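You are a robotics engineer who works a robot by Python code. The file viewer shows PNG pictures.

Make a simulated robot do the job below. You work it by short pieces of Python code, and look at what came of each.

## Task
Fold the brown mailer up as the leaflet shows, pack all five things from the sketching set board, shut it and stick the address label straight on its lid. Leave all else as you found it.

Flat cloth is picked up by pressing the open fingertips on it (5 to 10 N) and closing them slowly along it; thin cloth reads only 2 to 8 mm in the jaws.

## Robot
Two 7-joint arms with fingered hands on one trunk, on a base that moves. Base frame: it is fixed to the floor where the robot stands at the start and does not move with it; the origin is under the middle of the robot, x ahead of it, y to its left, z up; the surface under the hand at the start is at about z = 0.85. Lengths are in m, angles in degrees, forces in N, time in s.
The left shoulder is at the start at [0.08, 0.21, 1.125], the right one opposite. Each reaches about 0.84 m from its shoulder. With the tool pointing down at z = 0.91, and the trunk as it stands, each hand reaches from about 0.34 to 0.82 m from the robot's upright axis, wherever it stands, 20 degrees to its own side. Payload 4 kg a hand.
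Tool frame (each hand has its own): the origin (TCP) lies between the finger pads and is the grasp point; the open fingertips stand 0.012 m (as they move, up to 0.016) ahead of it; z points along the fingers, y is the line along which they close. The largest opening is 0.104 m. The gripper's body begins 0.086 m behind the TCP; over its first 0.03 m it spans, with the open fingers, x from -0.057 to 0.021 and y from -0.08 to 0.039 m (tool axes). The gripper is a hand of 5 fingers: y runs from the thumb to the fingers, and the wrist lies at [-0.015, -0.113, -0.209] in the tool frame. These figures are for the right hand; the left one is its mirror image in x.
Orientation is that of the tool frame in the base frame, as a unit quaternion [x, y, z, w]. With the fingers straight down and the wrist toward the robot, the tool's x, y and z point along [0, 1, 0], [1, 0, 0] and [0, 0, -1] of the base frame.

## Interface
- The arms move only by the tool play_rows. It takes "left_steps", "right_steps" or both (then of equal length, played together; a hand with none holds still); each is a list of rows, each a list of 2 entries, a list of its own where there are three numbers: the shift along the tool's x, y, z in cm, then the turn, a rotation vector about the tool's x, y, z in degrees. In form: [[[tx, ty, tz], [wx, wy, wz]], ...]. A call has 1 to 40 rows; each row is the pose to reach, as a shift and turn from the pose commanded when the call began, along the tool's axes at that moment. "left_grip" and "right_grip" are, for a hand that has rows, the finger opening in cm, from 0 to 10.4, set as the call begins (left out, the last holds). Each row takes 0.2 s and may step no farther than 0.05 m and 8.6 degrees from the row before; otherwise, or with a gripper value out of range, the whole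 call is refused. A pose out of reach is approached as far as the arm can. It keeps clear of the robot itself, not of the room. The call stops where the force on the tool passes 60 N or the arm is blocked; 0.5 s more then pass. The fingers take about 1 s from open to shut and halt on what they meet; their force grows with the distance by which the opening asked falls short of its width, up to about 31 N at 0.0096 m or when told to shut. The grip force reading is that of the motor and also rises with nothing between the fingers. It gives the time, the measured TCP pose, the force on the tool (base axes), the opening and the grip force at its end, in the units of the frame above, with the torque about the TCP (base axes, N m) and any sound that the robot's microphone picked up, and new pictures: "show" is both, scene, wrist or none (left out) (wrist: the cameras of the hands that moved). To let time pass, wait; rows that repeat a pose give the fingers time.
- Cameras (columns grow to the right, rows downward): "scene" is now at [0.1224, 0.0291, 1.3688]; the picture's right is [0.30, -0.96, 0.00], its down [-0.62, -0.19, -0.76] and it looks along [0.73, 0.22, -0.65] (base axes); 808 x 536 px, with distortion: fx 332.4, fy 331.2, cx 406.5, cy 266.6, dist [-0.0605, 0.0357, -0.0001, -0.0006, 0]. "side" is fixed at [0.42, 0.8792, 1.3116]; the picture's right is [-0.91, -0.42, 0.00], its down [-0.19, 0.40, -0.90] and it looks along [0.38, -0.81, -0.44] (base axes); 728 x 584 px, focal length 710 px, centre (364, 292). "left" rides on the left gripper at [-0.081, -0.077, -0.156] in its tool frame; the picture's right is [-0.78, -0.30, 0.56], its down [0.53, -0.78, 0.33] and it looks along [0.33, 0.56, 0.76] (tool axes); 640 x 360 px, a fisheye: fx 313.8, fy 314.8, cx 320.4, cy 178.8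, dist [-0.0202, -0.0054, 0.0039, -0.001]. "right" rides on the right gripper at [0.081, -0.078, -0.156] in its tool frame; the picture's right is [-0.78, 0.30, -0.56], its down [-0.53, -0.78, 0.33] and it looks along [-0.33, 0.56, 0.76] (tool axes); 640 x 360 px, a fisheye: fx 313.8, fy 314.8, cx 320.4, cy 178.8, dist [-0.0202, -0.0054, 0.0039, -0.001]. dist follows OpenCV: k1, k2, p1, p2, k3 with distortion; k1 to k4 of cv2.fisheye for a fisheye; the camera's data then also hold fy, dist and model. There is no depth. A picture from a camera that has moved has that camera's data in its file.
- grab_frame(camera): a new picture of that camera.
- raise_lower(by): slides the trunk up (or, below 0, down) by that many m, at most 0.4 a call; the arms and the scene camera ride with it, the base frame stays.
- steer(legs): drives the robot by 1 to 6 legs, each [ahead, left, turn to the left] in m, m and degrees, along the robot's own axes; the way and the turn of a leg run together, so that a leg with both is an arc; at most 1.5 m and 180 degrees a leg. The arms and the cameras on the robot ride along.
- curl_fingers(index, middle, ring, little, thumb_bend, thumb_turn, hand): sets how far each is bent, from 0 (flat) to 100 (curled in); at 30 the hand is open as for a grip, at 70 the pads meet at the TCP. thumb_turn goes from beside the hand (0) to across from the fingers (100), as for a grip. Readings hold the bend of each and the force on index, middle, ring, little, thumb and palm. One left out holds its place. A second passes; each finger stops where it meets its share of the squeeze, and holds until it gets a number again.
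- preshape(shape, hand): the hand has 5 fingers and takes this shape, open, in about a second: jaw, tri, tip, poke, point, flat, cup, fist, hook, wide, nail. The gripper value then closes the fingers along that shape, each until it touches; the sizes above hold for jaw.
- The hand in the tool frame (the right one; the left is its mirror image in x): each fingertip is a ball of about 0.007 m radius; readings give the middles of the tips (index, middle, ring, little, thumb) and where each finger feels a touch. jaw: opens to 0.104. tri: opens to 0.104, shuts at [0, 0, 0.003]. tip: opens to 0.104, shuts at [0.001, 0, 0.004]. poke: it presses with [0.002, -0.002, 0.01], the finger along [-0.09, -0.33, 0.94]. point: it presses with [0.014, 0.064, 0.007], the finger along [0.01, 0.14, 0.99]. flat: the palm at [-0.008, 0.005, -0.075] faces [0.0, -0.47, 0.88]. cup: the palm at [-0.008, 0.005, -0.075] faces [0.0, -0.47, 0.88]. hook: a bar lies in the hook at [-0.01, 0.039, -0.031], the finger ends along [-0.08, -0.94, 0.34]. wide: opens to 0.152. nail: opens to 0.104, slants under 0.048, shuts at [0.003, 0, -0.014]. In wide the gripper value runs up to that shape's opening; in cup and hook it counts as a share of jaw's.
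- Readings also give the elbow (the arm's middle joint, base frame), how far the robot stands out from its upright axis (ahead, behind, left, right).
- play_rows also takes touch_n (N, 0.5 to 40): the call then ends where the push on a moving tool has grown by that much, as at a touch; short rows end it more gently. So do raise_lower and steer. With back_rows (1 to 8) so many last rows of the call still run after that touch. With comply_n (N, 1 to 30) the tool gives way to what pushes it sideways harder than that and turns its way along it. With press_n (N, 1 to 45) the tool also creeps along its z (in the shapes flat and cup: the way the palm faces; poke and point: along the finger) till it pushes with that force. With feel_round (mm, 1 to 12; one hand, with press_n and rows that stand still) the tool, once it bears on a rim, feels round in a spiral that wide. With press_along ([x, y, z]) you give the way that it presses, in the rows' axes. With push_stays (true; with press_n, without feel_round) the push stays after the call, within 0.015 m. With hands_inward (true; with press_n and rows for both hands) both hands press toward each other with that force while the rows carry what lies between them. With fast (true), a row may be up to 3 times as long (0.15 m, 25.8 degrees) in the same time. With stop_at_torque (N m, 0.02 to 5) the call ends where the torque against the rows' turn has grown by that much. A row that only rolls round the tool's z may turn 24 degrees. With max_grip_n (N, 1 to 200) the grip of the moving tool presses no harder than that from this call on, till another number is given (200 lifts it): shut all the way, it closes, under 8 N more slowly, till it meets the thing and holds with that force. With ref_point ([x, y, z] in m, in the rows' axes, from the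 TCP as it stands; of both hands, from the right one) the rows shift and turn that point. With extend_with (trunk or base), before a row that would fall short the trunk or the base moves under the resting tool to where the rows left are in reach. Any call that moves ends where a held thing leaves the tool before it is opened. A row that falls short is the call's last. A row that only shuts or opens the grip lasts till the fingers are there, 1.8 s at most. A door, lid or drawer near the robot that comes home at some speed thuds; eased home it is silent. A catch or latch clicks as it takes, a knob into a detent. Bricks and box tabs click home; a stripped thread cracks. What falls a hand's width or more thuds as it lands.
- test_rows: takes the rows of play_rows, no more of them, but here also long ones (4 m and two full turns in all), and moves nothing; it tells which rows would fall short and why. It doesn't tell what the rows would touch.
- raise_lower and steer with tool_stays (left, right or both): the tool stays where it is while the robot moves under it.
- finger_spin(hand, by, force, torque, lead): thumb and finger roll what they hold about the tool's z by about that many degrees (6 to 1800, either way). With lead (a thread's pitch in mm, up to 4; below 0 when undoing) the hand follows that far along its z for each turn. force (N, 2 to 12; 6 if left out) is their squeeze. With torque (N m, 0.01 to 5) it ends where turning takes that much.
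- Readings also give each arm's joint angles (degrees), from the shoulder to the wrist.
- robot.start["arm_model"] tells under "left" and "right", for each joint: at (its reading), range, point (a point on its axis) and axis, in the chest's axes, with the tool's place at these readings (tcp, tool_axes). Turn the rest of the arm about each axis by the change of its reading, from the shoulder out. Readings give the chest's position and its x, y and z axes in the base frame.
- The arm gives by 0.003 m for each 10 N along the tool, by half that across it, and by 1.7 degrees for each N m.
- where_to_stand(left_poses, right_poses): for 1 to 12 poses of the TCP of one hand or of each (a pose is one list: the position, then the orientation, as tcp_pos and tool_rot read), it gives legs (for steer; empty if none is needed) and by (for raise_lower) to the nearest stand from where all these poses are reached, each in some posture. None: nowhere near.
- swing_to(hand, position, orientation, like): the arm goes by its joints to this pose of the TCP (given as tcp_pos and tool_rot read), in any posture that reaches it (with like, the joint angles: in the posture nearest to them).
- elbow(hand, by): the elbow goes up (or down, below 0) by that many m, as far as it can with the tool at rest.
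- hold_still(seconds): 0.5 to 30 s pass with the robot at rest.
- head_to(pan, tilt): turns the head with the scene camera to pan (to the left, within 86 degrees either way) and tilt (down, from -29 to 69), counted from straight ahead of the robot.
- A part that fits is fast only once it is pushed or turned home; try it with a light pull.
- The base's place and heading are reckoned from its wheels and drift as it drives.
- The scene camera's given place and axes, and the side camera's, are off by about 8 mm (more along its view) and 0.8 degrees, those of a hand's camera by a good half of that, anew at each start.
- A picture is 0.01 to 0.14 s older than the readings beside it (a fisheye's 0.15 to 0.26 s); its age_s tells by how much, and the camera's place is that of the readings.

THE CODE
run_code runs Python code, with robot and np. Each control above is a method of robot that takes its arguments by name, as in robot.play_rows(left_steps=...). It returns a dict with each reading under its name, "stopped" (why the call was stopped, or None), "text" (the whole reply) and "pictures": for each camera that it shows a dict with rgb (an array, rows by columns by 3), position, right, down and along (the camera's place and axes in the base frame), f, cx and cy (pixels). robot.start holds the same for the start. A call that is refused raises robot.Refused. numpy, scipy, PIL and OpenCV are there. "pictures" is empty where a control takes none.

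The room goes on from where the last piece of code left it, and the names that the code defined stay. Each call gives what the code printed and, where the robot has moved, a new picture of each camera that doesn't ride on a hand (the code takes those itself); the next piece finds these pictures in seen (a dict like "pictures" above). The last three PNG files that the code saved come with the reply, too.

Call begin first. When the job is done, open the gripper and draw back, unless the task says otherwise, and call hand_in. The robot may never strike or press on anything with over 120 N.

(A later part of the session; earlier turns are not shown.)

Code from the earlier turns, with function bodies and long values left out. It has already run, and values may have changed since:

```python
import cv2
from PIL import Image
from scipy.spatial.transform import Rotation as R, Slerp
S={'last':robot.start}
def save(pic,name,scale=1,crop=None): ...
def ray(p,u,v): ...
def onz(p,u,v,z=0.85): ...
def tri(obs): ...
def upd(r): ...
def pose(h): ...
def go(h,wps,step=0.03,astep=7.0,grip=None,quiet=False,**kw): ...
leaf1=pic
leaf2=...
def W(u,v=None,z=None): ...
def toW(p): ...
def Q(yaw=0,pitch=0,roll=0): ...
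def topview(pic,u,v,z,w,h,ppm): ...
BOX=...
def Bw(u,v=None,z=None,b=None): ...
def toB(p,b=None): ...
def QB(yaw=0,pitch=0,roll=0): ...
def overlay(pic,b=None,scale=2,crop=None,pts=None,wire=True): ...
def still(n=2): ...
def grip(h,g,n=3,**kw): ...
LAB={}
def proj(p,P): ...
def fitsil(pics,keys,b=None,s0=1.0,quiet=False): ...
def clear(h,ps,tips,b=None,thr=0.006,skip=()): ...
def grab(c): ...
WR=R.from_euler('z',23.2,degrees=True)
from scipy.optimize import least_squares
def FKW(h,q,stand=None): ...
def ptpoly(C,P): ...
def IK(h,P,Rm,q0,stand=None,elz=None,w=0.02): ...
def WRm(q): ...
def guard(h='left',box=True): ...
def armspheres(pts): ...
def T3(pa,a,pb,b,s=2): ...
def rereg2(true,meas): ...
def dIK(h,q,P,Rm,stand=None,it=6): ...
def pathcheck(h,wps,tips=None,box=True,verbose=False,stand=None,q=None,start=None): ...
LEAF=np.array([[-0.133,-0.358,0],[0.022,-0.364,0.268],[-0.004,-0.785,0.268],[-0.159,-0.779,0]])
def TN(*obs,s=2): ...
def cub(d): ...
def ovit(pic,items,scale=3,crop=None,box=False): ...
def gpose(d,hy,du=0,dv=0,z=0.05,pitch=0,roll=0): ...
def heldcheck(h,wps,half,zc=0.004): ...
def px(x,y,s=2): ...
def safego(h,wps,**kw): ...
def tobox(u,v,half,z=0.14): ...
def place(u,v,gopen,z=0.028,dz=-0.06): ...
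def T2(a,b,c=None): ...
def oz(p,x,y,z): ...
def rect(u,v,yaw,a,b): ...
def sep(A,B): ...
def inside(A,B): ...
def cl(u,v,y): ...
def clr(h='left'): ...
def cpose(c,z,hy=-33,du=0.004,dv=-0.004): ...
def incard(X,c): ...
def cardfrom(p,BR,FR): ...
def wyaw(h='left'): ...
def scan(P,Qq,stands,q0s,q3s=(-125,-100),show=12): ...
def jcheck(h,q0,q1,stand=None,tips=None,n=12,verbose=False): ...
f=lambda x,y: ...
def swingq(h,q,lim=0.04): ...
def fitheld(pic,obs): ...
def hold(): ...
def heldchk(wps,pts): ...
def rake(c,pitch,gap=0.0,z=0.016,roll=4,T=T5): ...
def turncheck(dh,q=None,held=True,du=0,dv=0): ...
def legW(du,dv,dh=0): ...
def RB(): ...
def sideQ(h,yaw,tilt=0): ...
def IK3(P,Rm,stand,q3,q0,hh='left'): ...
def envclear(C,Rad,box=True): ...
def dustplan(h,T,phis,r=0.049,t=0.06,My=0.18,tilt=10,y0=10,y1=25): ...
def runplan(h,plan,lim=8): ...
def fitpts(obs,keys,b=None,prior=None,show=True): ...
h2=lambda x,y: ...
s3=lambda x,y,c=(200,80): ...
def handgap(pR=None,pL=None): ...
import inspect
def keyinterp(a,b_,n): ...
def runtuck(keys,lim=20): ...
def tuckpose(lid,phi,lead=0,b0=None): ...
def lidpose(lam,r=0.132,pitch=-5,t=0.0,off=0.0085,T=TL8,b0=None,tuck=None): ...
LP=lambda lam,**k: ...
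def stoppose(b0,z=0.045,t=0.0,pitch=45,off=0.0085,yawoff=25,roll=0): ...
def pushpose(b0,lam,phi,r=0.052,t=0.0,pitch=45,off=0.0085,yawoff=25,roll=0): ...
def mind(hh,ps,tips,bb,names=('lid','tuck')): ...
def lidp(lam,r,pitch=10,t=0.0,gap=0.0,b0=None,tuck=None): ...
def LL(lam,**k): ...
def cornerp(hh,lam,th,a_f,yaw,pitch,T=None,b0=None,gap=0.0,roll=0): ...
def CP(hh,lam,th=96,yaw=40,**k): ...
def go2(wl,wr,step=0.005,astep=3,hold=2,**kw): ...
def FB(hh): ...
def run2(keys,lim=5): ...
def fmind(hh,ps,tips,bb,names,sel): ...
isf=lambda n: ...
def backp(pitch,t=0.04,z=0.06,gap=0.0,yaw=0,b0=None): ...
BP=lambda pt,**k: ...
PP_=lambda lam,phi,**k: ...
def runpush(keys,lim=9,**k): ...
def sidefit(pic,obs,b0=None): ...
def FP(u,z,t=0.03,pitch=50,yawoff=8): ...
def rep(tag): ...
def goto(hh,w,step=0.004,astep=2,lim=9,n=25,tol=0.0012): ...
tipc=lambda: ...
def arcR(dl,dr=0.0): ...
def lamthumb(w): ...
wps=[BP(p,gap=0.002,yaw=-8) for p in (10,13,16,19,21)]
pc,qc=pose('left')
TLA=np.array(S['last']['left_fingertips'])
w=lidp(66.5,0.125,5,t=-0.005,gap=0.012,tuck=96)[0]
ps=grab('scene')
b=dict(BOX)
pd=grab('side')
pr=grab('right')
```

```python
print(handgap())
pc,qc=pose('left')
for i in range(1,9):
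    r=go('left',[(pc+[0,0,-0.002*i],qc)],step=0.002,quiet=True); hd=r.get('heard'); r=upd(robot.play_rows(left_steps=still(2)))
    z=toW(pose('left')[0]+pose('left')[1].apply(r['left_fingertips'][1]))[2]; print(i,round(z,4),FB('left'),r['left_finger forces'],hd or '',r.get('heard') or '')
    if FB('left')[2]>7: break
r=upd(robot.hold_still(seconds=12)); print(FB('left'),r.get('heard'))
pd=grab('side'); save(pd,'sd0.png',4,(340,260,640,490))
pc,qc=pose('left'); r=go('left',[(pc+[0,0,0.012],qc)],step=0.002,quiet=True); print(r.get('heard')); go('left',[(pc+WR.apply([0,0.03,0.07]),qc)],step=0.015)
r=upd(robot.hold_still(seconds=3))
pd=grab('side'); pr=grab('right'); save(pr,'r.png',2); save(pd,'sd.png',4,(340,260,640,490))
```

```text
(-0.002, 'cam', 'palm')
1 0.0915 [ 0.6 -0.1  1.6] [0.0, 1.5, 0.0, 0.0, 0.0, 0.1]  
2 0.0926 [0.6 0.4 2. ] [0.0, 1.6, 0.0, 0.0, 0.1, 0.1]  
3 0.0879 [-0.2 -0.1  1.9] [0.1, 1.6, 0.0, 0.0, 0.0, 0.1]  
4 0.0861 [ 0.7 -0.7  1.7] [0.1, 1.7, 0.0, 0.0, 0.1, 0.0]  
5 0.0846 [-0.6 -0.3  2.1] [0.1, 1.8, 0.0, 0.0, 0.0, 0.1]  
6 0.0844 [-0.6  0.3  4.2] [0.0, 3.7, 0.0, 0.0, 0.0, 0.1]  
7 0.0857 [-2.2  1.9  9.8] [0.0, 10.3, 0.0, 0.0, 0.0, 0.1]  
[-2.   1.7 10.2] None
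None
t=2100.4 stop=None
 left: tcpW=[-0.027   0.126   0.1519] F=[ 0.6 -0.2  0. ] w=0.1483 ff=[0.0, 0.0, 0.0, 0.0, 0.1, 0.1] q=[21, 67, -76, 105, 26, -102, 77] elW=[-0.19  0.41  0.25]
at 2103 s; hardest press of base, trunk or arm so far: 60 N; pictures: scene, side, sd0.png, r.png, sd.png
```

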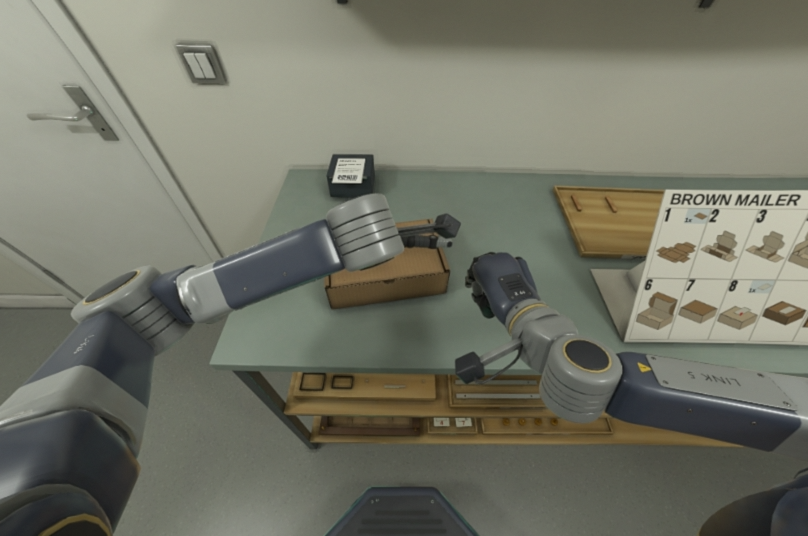

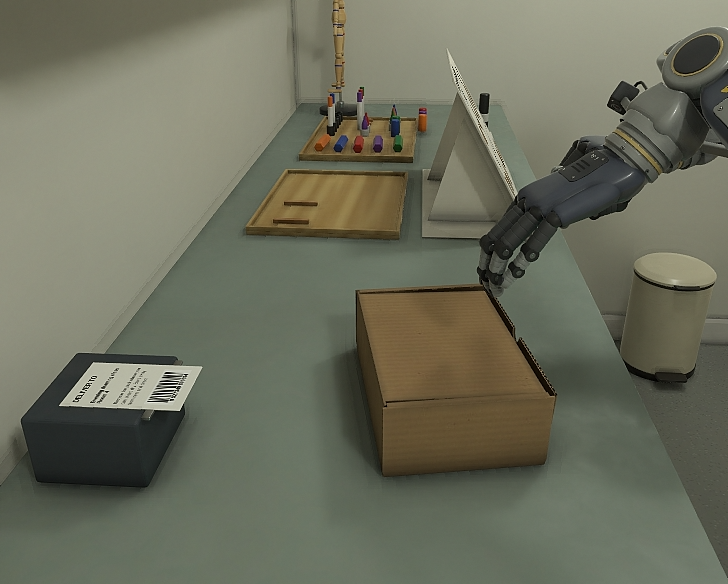

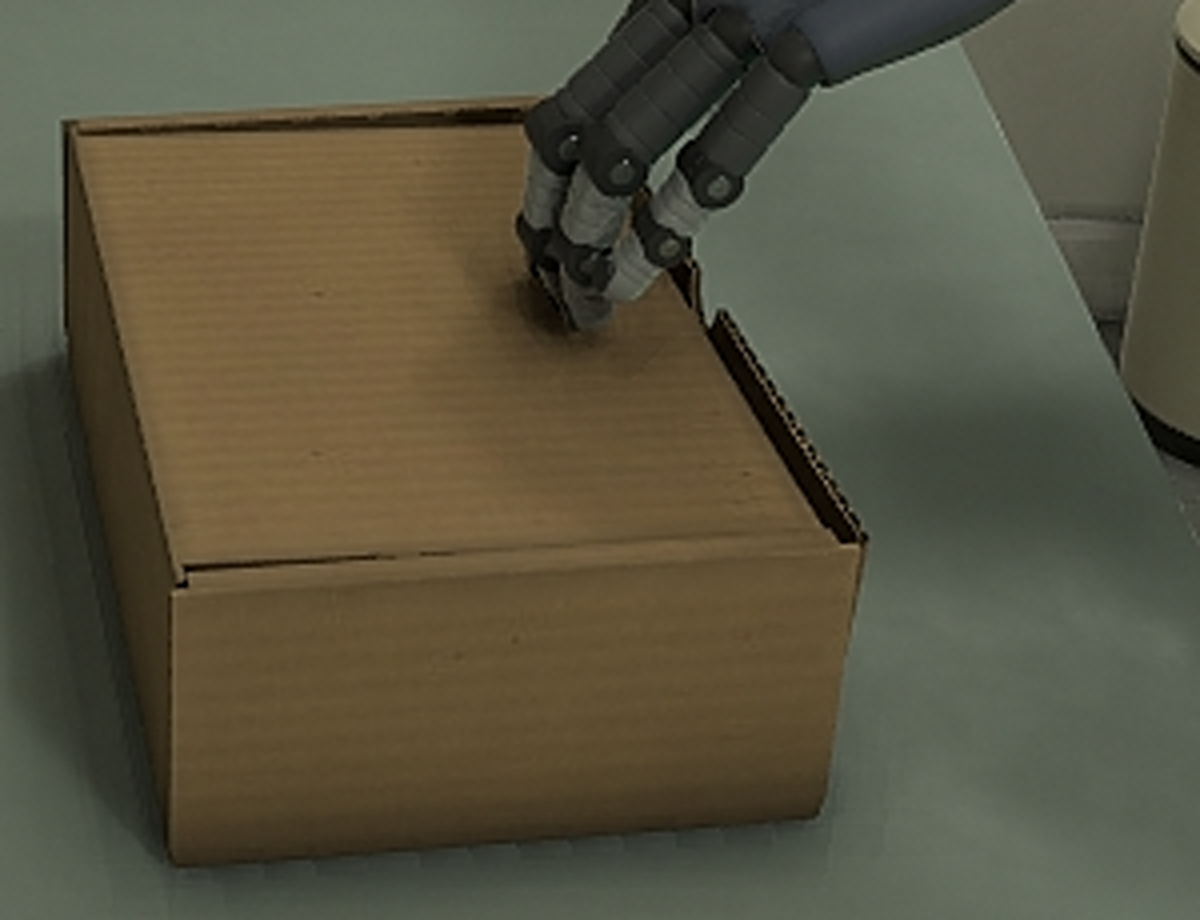

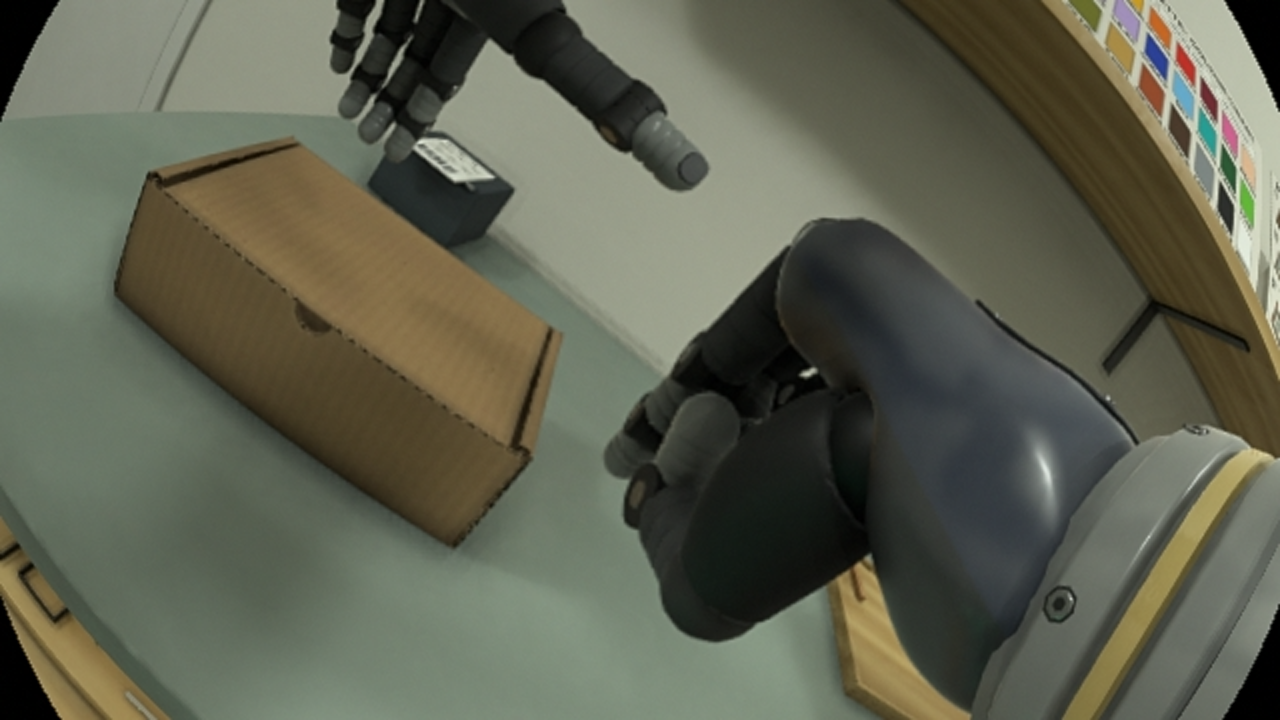

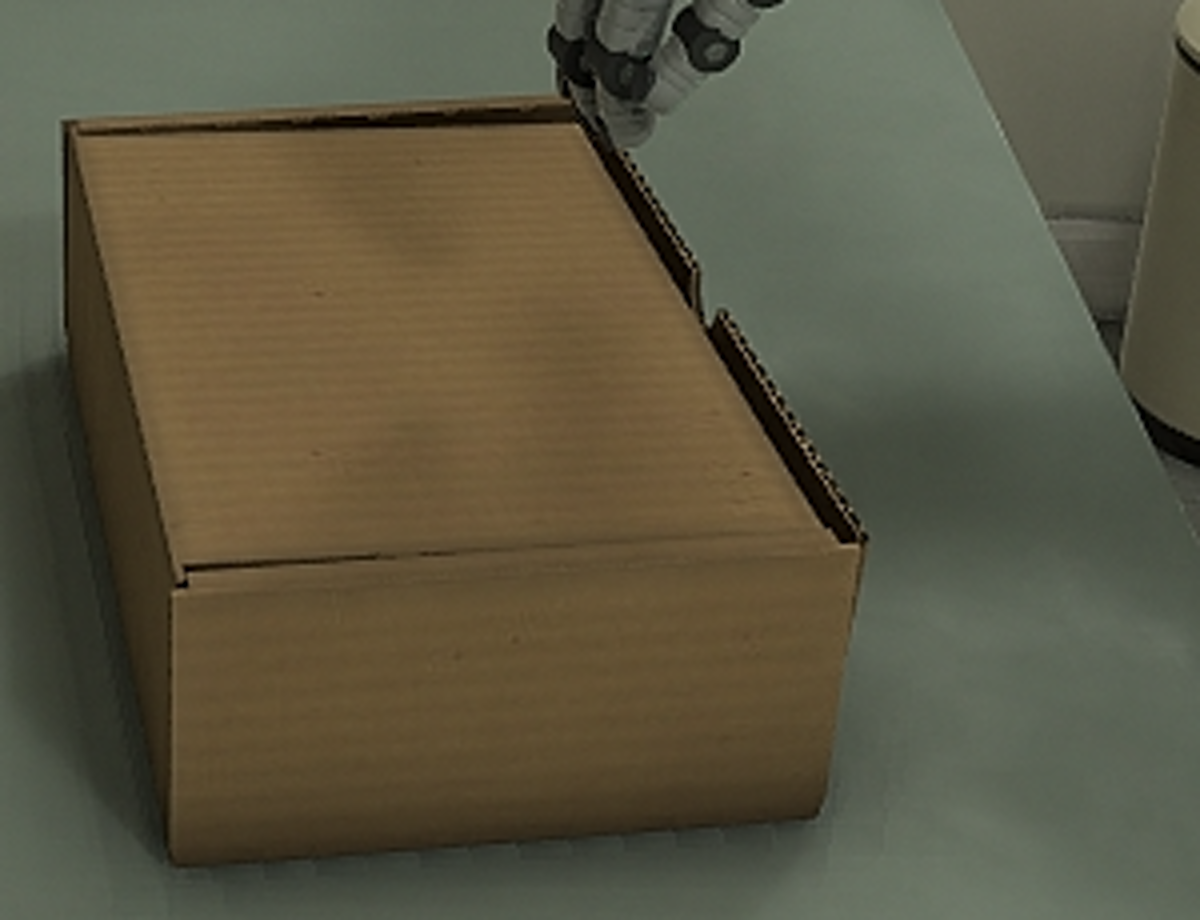

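```python
BOX.update(u=0.069,v=0.1155,yaw=6.8,lid=91.5,tuck=88,front=87)
pc,qc=pose('left'); safego('left',[(W(0.02,0.20,0.22),Q(-5,15))],lim=0.03,step=0.025)
r=upd(robot.preshape(shape='jaw',hand='left')); r=grip('left',3.0,n=5)
safego('left',[(W(0.20,0.24,0.17),Q(-10,35))],lim=0.03,step=0.025)
pl=grab('left'); pd=grab('side'); save(pd,'sd.png',5,(10,335,230,500)); save(pl,'l.png',2)
r=upd(robot.head_to(pan=-40,tilt=38)); pk=r['pictures']['scene']; save(pk,'lf.png',3,(300,120,700,400))
```

```text
path {'box': [0.204, 0.082]} err 0.0 q [40, 71, -72, 110, 33, -85, 55] el [-0.23  0.49  0.27]
 at [0.019  0.1997 0.2207] [39, 71, -71, 111, 32, -86, 55]  
path {'box': [0.14, 0.079]} err 0.0 q [39, 62, -75, 77, 15, -35, 47] el [-0.24  0.48  0.23]
 at [0.2005 0.2384 0.1715] [39, 63, -74, 77, 16, -36, 47]
at 2112 s; hardest press of base, trunk or arm so far: 60 N; pictures: scene, side, sd.png, l.png, lf.png
```

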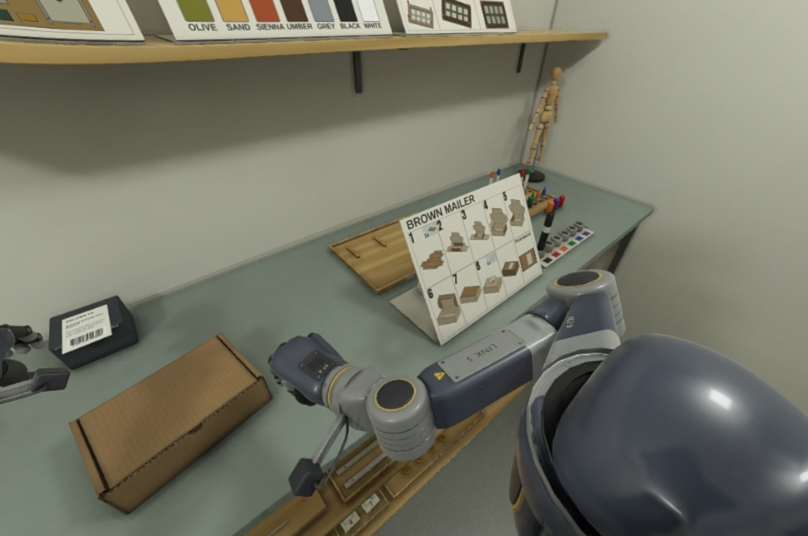

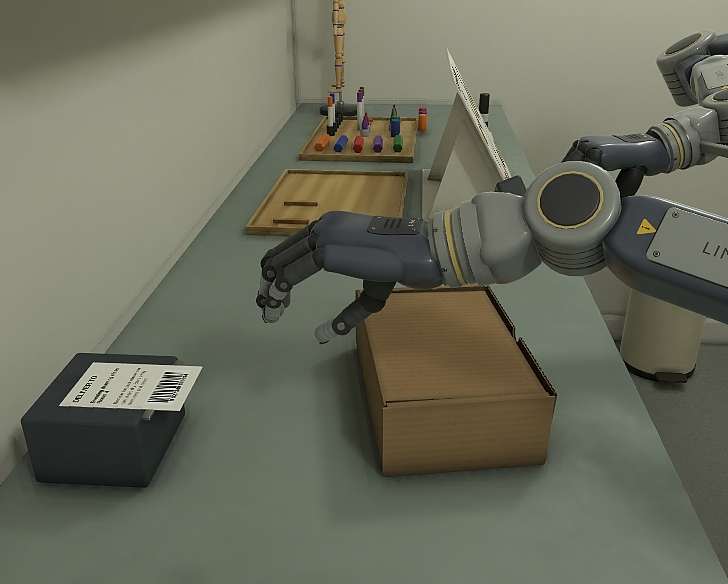

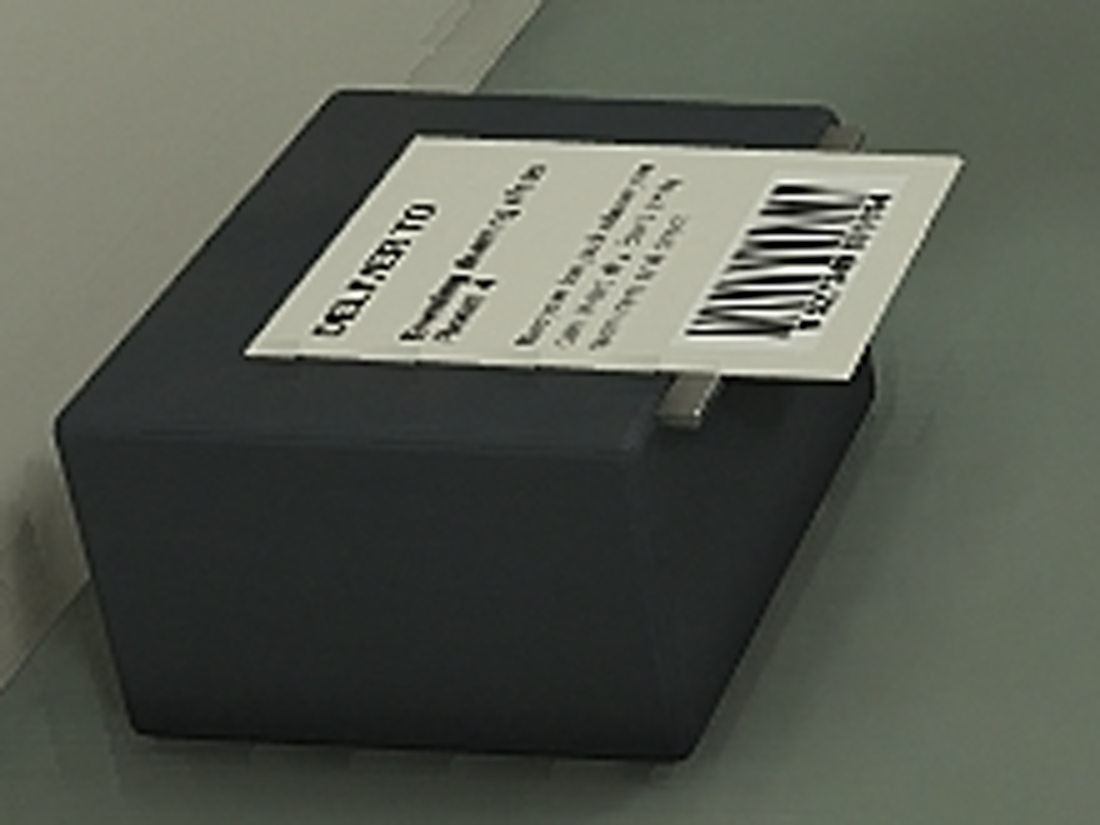

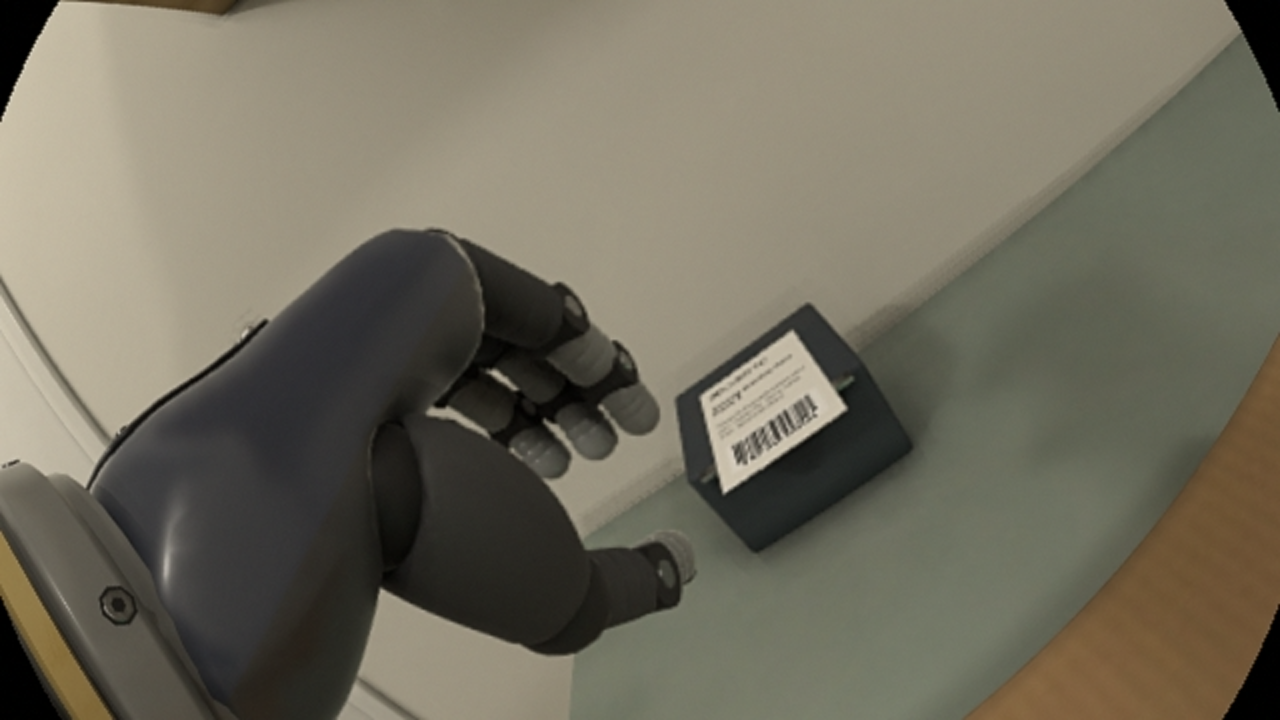

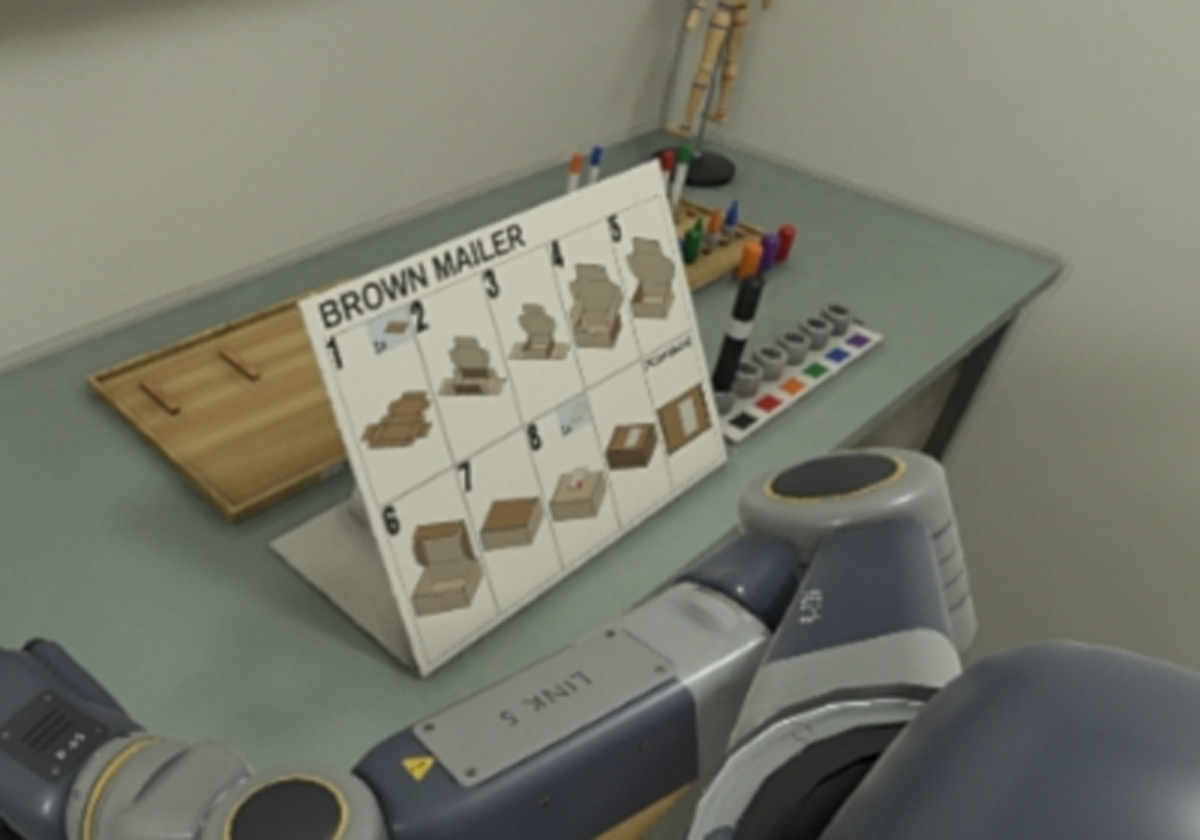

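```python
import os,glob
print(os.getcwd(),[(f,os.path.getsize(f)//1000) for f in sorted(glob.glob('*.png'),key=os.path.getmtime)])
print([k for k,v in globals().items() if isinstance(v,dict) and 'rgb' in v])
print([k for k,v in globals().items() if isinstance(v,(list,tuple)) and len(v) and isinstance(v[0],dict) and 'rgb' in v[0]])
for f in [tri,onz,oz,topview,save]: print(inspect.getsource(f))
print(LAB, LEAF)
r=upd(robot.head_to(pan=5,tilt=35)); ps=r['pictures']['scene']; save(ps,'sc.png',3,(250,120,550,380))
```

```text
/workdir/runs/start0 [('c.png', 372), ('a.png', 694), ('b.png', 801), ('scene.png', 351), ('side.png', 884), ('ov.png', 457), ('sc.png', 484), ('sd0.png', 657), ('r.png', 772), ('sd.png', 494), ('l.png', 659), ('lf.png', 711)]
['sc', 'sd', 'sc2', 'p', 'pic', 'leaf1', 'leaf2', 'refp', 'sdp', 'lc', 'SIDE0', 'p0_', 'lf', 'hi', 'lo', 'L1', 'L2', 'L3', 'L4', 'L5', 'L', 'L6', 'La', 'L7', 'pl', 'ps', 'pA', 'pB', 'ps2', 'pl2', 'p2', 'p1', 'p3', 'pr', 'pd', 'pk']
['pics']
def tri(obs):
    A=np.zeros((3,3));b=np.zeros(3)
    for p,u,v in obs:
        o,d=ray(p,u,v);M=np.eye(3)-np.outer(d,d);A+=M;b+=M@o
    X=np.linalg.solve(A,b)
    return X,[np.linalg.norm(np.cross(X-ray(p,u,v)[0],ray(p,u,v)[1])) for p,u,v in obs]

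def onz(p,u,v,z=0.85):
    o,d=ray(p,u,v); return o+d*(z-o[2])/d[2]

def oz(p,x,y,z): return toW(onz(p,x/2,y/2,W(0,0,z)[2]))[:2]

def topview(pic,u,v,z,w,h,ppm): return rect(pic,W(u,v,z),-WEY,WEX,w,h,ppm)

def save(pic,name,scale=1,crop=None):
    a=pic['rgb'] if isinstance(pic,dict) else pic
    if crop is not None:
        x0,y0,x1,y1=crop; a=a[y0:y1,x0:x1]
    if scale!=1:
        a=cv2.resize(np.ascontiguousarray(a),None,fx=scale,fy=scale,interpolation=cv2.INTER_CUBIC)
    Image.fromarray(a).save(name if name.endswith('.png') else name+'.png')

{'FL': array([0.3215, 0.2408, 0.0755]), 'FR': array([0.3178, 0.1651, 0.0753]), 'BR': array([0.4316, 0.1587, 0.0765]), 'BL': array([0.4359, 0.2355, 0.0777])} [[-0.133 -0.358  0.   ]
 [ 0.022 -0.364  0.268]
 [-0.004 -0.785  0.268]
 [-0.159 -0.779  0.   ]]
at 2113 s; hardest press of base, trunk or arm so far: 60 N; pictures: scene, side, sc.png
```

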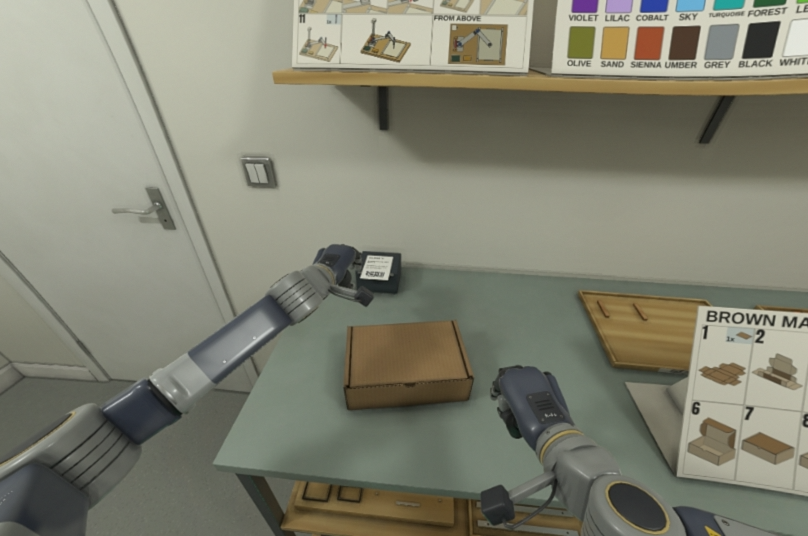

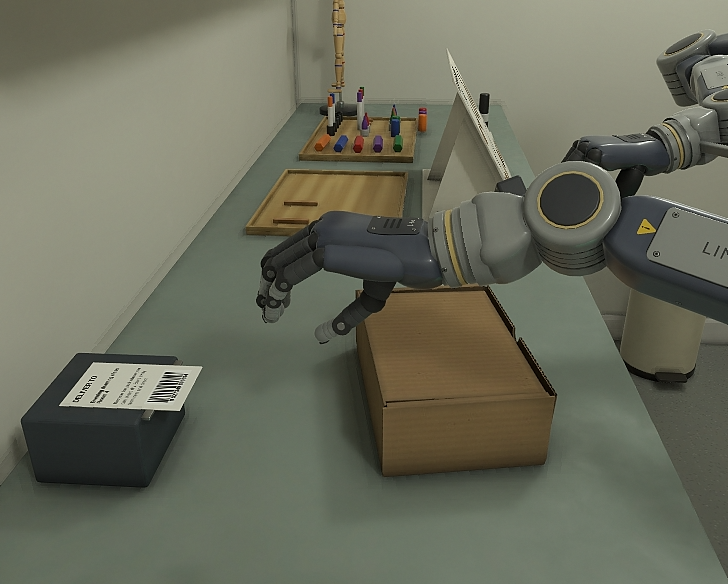

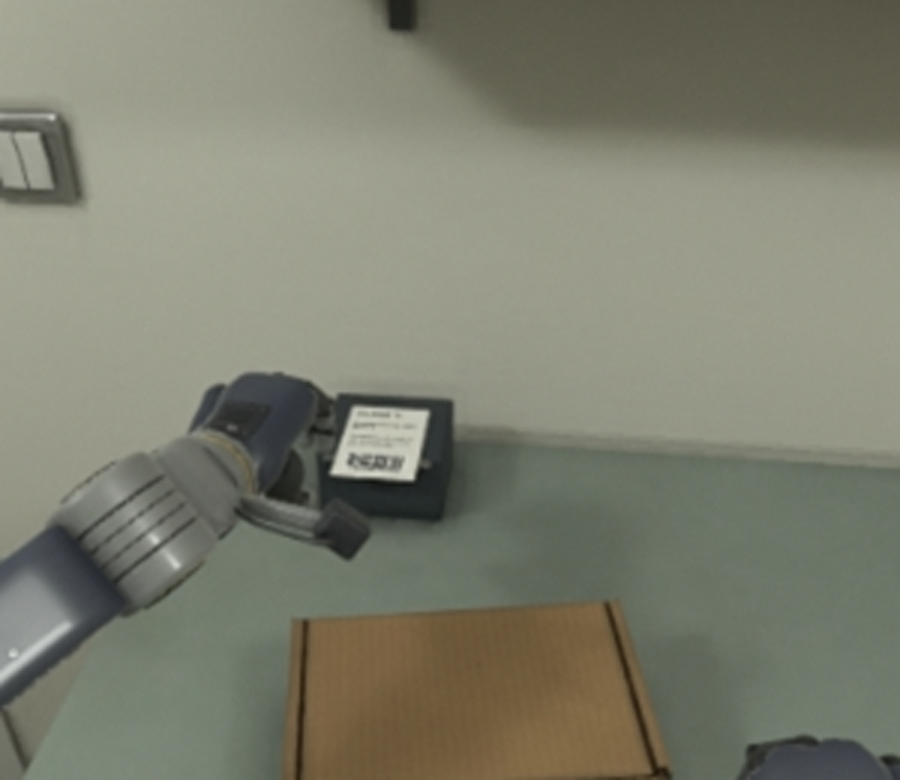

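```python
print(leaf1['rgb'].shape,leaf2['rgb'].shape)
save(leaf1,'a.png',1.5); save(leaf2,'b.png',1.5)
```

```text
(360, 640, 3) (360, 640, 3)
at 2113 s; hardest press of base, trunk or arm so far: 60 N; pictures: a.png, b.png
```

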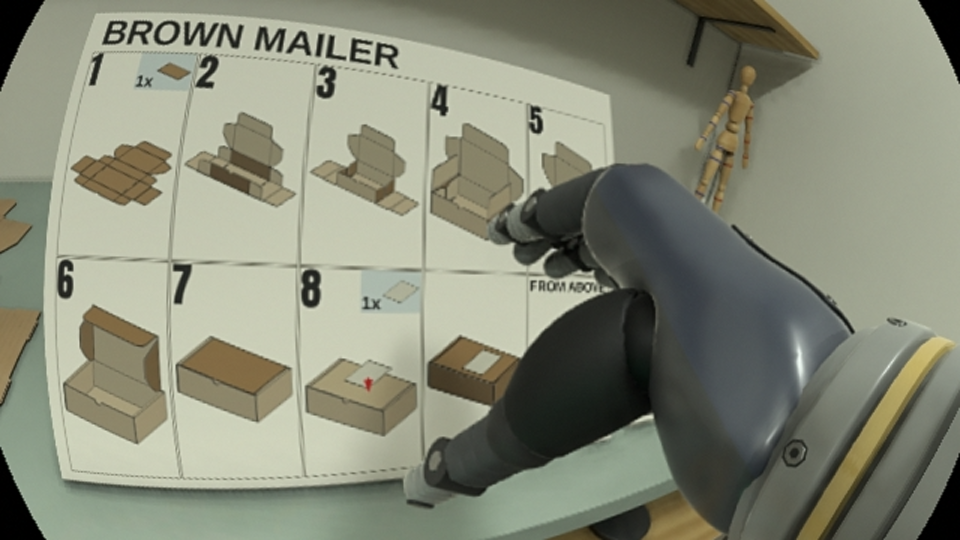

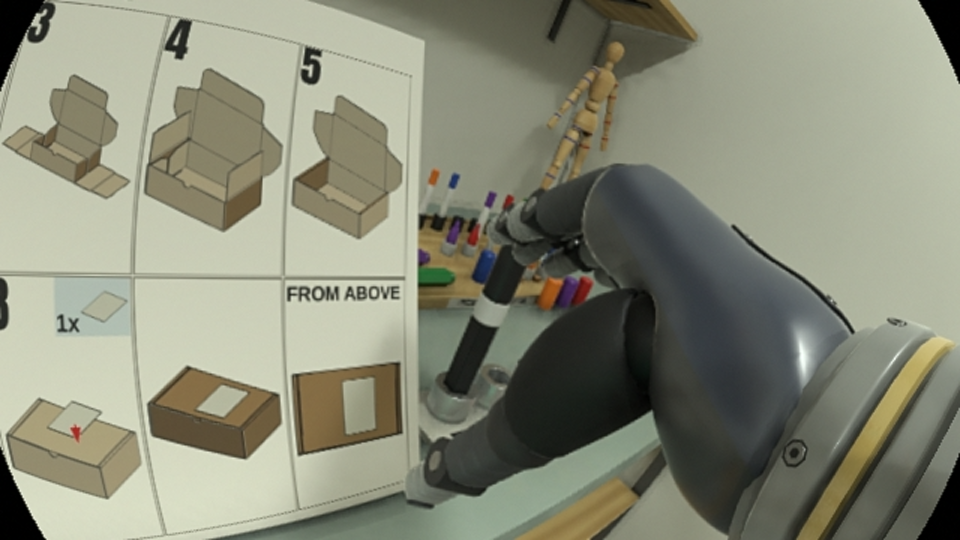

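```python
def nrm(p,x,y):
    o,d=ray(p,x,y); return np.array([d@p['right'],d@p['down']])/(d@p['along'])
src=np.array([nrm(leaf2,x/1.5,y/1.5) for x,y in ((292.5,373.5),(399.5,362),(401.5,433),(299.5,455.5))],np.float32)
dst=np.array([(100,100),(100+4*252,100),(100+4*252,100+4*163),(100,100+4*163)],np.float32); Hm=cv2.getPerspectiveTransform(dst,src)
X,Y=np.meshgrid(np.arange(1208),np.arange(852)); n=cv2.perspectiveTransform(np.stack([X,Y],-1).reshape(-1,1,2).astype(np.float32),Hm).reshape(-1,2)
P3=np.array(leaf2['position'])+np.array(leaf2['along'])+n[:,:1]*np.array(leaf2['right'])+n[:,1:]*np.array(leaf2['down']); uv=proj(leaf2,P3).reshape(852,1208,2).astype(np.float32)
Image.fromarray(cv2.remap(leaf2['rgb'],uv[...,0],uv[...,1],cv2.INTER_CUBIC)).save('a.png')
Image.fromarray(overlay(pl,scale=8,crop=(330,140,470,280),wire=False,pts=np.array([W(*LAB[k]) for k in LAB]))).save('l.png')
```

```text
at 2113 s; hardest press of base, trunk or arm so far: 60 N; pictures: a.png, l.png
```

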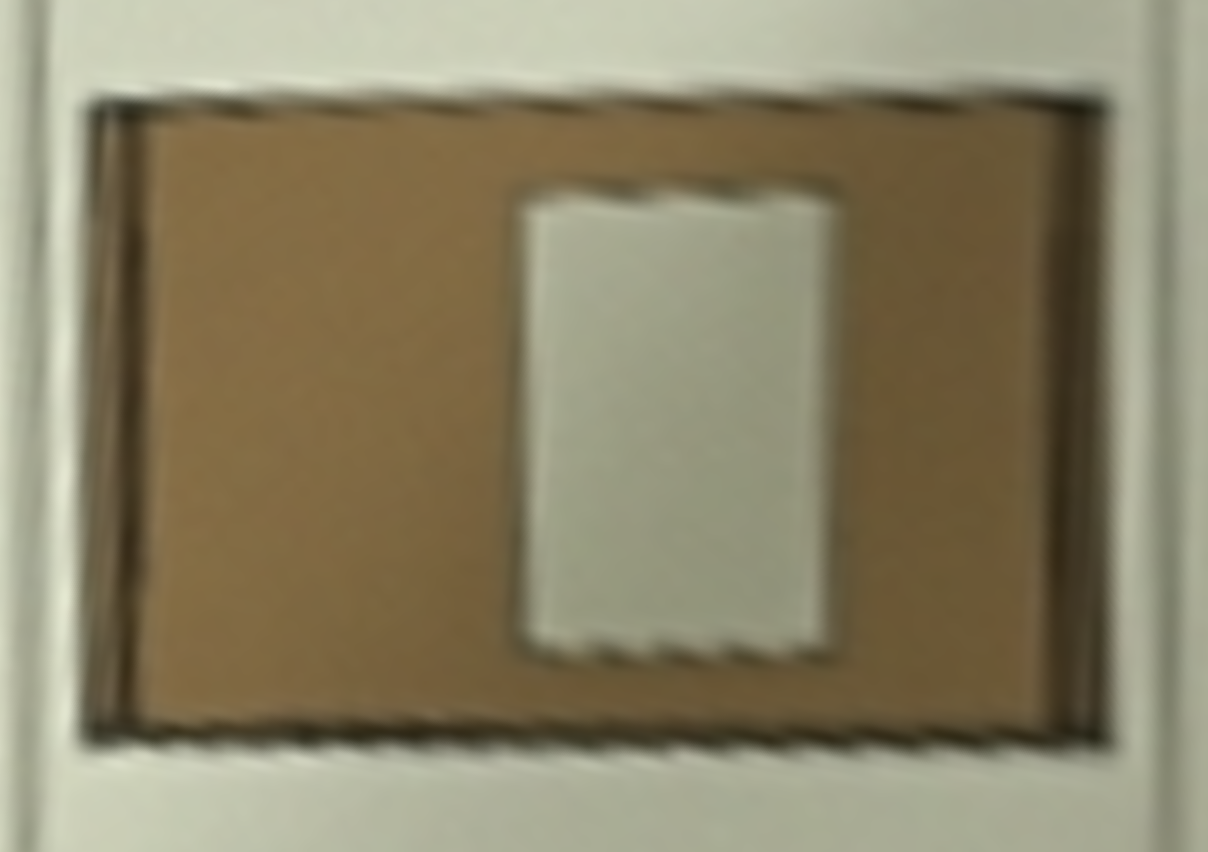

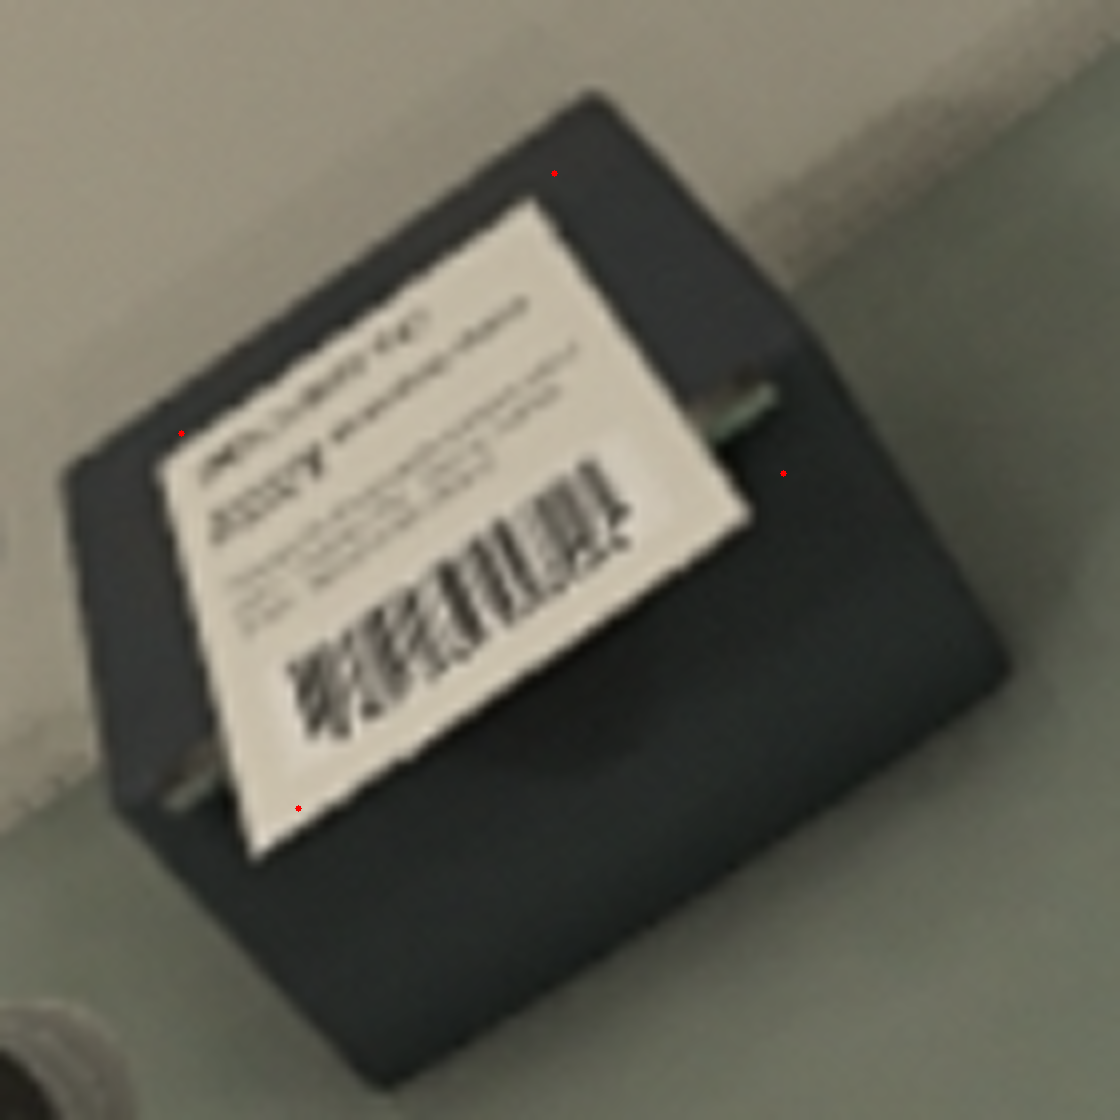

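```python
LL_,LW_=0.114,0.076
def labcorners(x,L=None,Wd=None):
    L=L or LL_; Wd=Wd or LW_; Rl=R.from_euler('ZYX',[x[3],x[4] if len(x)>4 else 0,x[5] if len(x)>5 else 0],degrees=True)
    return np.array([W(*(np.array(x[:3])+Rl.apply([a*L/2,b_*Wd/2,0]))) for a,b_ in ((-1,1),(-1,-1),(1,-1),(1,1))])
c8=lambda pts,x0,y0,s: np.array([((x+0.5)/s-0.5+x0,(y+0.5)/s-0.5+y0) for x,y in pts])
oL=c8([(252,862),(752,515),(530,196),(155,468)],330,140,8)
so=least_squares(lambda x:(proj(pl,labcorners(x))-oL).ravel(),[0.37,0.2,0.076,-3]); print(np.round(so.x,4),np.round(so.fun,1)); LX=so.x
def QU(yaw,tau,roll=0): return Q(yaw,90-tau)*R.from_euler('z',180+roll,degrees=True)
pick=np.array([LX[0]-0.057+0.014,LX[1],LX[2]]); place=toW(Bw(-0.041,-0.019,0.12))
rng=np.random.default_rng(0); sols=[]
for zs in (0.30,0.37):
  st=(-0.492,0.098,-2.9,zs); seen_=[]
  for k in range(14):
    q0=np.array([rng.uniform(0,60),rng.uniform(20,90),rng.uniform(-100,20),50,rng.uniform(-160,160),rng.choice([-50,50]),rng.uniform(-160,160)])
    q,e=IK('left',pick,WRm(QU(-3,5)),q0,stand=st)
    if e>0.05: continue
    q2=q.copy(); mn=99
    for s in np.linspace(0,1,14):
        P=pick*(1-s)+place*s+[0,0,0.06*np.sin(np.pi*s)]; q2,e2=dIK('left',q2,P,WRm(QU(-3+10*s,5+17*s)),stand=st); mn=min(mn,abs(q2[5]))
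    pts=FKW('left',q,st)[0]; print(zs,np.round(q).astype(int),np.round(pts[3],2),'->',np.round(q2).astype(int),np.round(FKW('left',q2,st)[0][3],2),round(e2,3),'min q6',round(mn))
print(S['last']['left_joint angles'])
```

```text
[ 0.3651  0.2065  0.0805 -3.2781] [-0.4 -0.4  0.4  0.   0.1  0.4 -0.1  0. ]
0.3 [  13   86 -105   43 -117   38   50] [-0.11  0.37  0.28] -> [   9  102 -100   95 -110   82   99] [-0.12  0.35  0.37] 0.0 min q6 38
0.3 [-13  60  15  43 164  53   4] [-0.17  0.23  0.13] -> [-45  44  10  95 149 112  28] [-0.28  0.16  0.07] 0.0 min q6 53
0.3 [-23  65  46  43 -35 -49 172] [-0.17  0.17  0.16] -> [-91  99  99  96 -96 -51 172] [-0.44  0.01  0.35] 0.097 min q6 45
0.3 [  -5   59   -7   43   -3  -55 -168] [-0.16  0.27  0.13] -> [ -38   43    0   95  -25 -114 -148] [-0.26  0.18  0.07] 0.0 min q6 55
0.3 [-23  65  46  43 -35 -49 172] [-0.17  0.17  0.16] -> [-91  99  99  96 -96 -51 172] [-0.44  0.01  0.35] 0.097 min q6 45
0.3 [  12   71  -65   43   33  -50 -145] [-0.13  0.36  0.19] -> [   5   67  -66   95   34 -110 -103] [-0.13  0.33  0.18] 0.0 min q6 50
0.3 [-23  65  46  43 -35 -49 172] [-0.17  0.17  0.16] -> [-91  99  99  96 -96 -51 172] [-0.44  0.01  0.35] 0.097 min q6 45
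0.3 [  14   82  -95   43   55  -42 -133] [-0.12  0.38  0.26] -> [ 10  92 -91  95  61 -91 -85] [-0.11  0.36  0.31] 0.0 min q6 42
0.3 [-23  65  46  43 -35 -49 172] [-0.17  0.17  0.16] -> [-91  99  99  96 -96 -51 172] [-0.44  0.01  0.35] 0.097 min q6 45
0.3 [   4   62  -33   43   13  -54 -157] [-0.15  0.32  0.15] -> [   0   59  -56   95   22 -115 -111] [-0.15  0.31  0.14] 0.0 min q6 54
0.3 [  13   73  -73   43 -141   48   39] [-0.13  0.37  0.21] -> [   7   73  -73   95 -138  106   83] [-0.12  0.34  0.21] 0.0 min q6 48
0.3 [  14   80  -89   43 -129   43   45] [-0.12  0.38  0.25] -> [  10   87  -87   95 -123   95   92] [-0.11  0.36  0.29] 0.0 min q6 43
0.3 [  14   79  -89   43 -130   43   45] [-0.12  0.38  0.25] -> [  10   87  -86   95 -124   96   92] [-0.11  0.36  0.28] 0.0 min q6 43
0.3 [  13   85 -104   43 -118   39   50] [-0.11  0.37  0.28] -> [   9  101  -99   95 -111   83   98] [-0.11  0.35  0.36] 0.0 min q6 39
0.37 [-22  62  52  35 -39 -38 172] [-0.18  0.18  0.22] -> [-87  91 101  95 -81 -46 172] [-0.43  0.    0.38] 0.07 min q6 38
0.37 [-22  62  52  35 -39 -38 172] [-0.18  0.18  0.22] -> [-87  91 101  95 -81 -46 172] [-0.43  0.    0.38] 0.07 min q6 38
0.37 [-12  56  14  35 164  43   6] [-0.17  0.24  0.19] -> [-45  34  10  93 152 102  34] [-0.31  0.19  0.11] 0.0 min q6 43
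0.37 [  10   75  -99   35   53  -34 -130] [-0.12  0.36  0.3 ] -> [ 10  84 -98  93  53 -86 -82] [-0.11  0.36  0.34] 0.0 min q6 34
0.37 [   4   60  -43   35 -164   43   28] [-0.15  0.32  0.21] -> [   3   50  -62   93 -164  105   70] [-0.18  0.32  0.17] 0.0 min q6 43
0.37 [   4   60  -43   35 -164   43   28] [-0.15  0.32  0.21] -> [   3   50  -62   93 -164  105   70] [-0.18  0.32  0.17] 0.0 min q6 43
0.37 [   4   60  -43   35 -164   43   28] [-0.15  0.32  0.21] -> [   3   50  -62   93 -164  105   70] [-0.18  0.32  0.17] 0.0 min q6 43
0.37 [-23  62  54  35 -40 -38 171] [-0.18  0.18  0.22] -> [-87  91 101  95 -81 -46 172] [-0.43  0.    0.38] 0.07 min q6 38
0.37 [  10   76 -101   35   54  -33 -130] [-0.12  0.36  0.3 ] -> [   9   86 -100   93   54  -84  -81] [-0.11  0.35  0.35] 0.0 min q6 33
0.37 [  10   74  -94   35   49  -35 -132] [-0.12  0.36  0.29] -> [ 10  80 -94  93  49 -89 -85] [-0.11  0.36  0.32] 0.0 min q6 35
0.37 [-22  62  52  35 -39 -38 172] [-0.18  0.18  0.22] -> [-87  91 101  95 -81 -46 172] [-0.43  0.    0.38] 0.07 min q6 38
0.37 [   4   60  -43   35 -164   43   28] [-0.15  0.32  0.21] -> [   3   50  -62   93 -164  105   70] [-0.18  0.32  0.17] 0.0 min q6 43
0.37 [   8   65  -64   35 -151   41   36] [-0.14  0.35  0.24] -> [   6   55  -68   93 -158  104   75] [-0.16  0.33  0.19] 0.0 min q6 41
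[38.8, 62.6, -74.3, 76.9, 15.5, -35.5, 46.8]
at 2113 s; hardest press of base, trunk or arm so far: 60 N; pictures: none, as the robot has not moved
```

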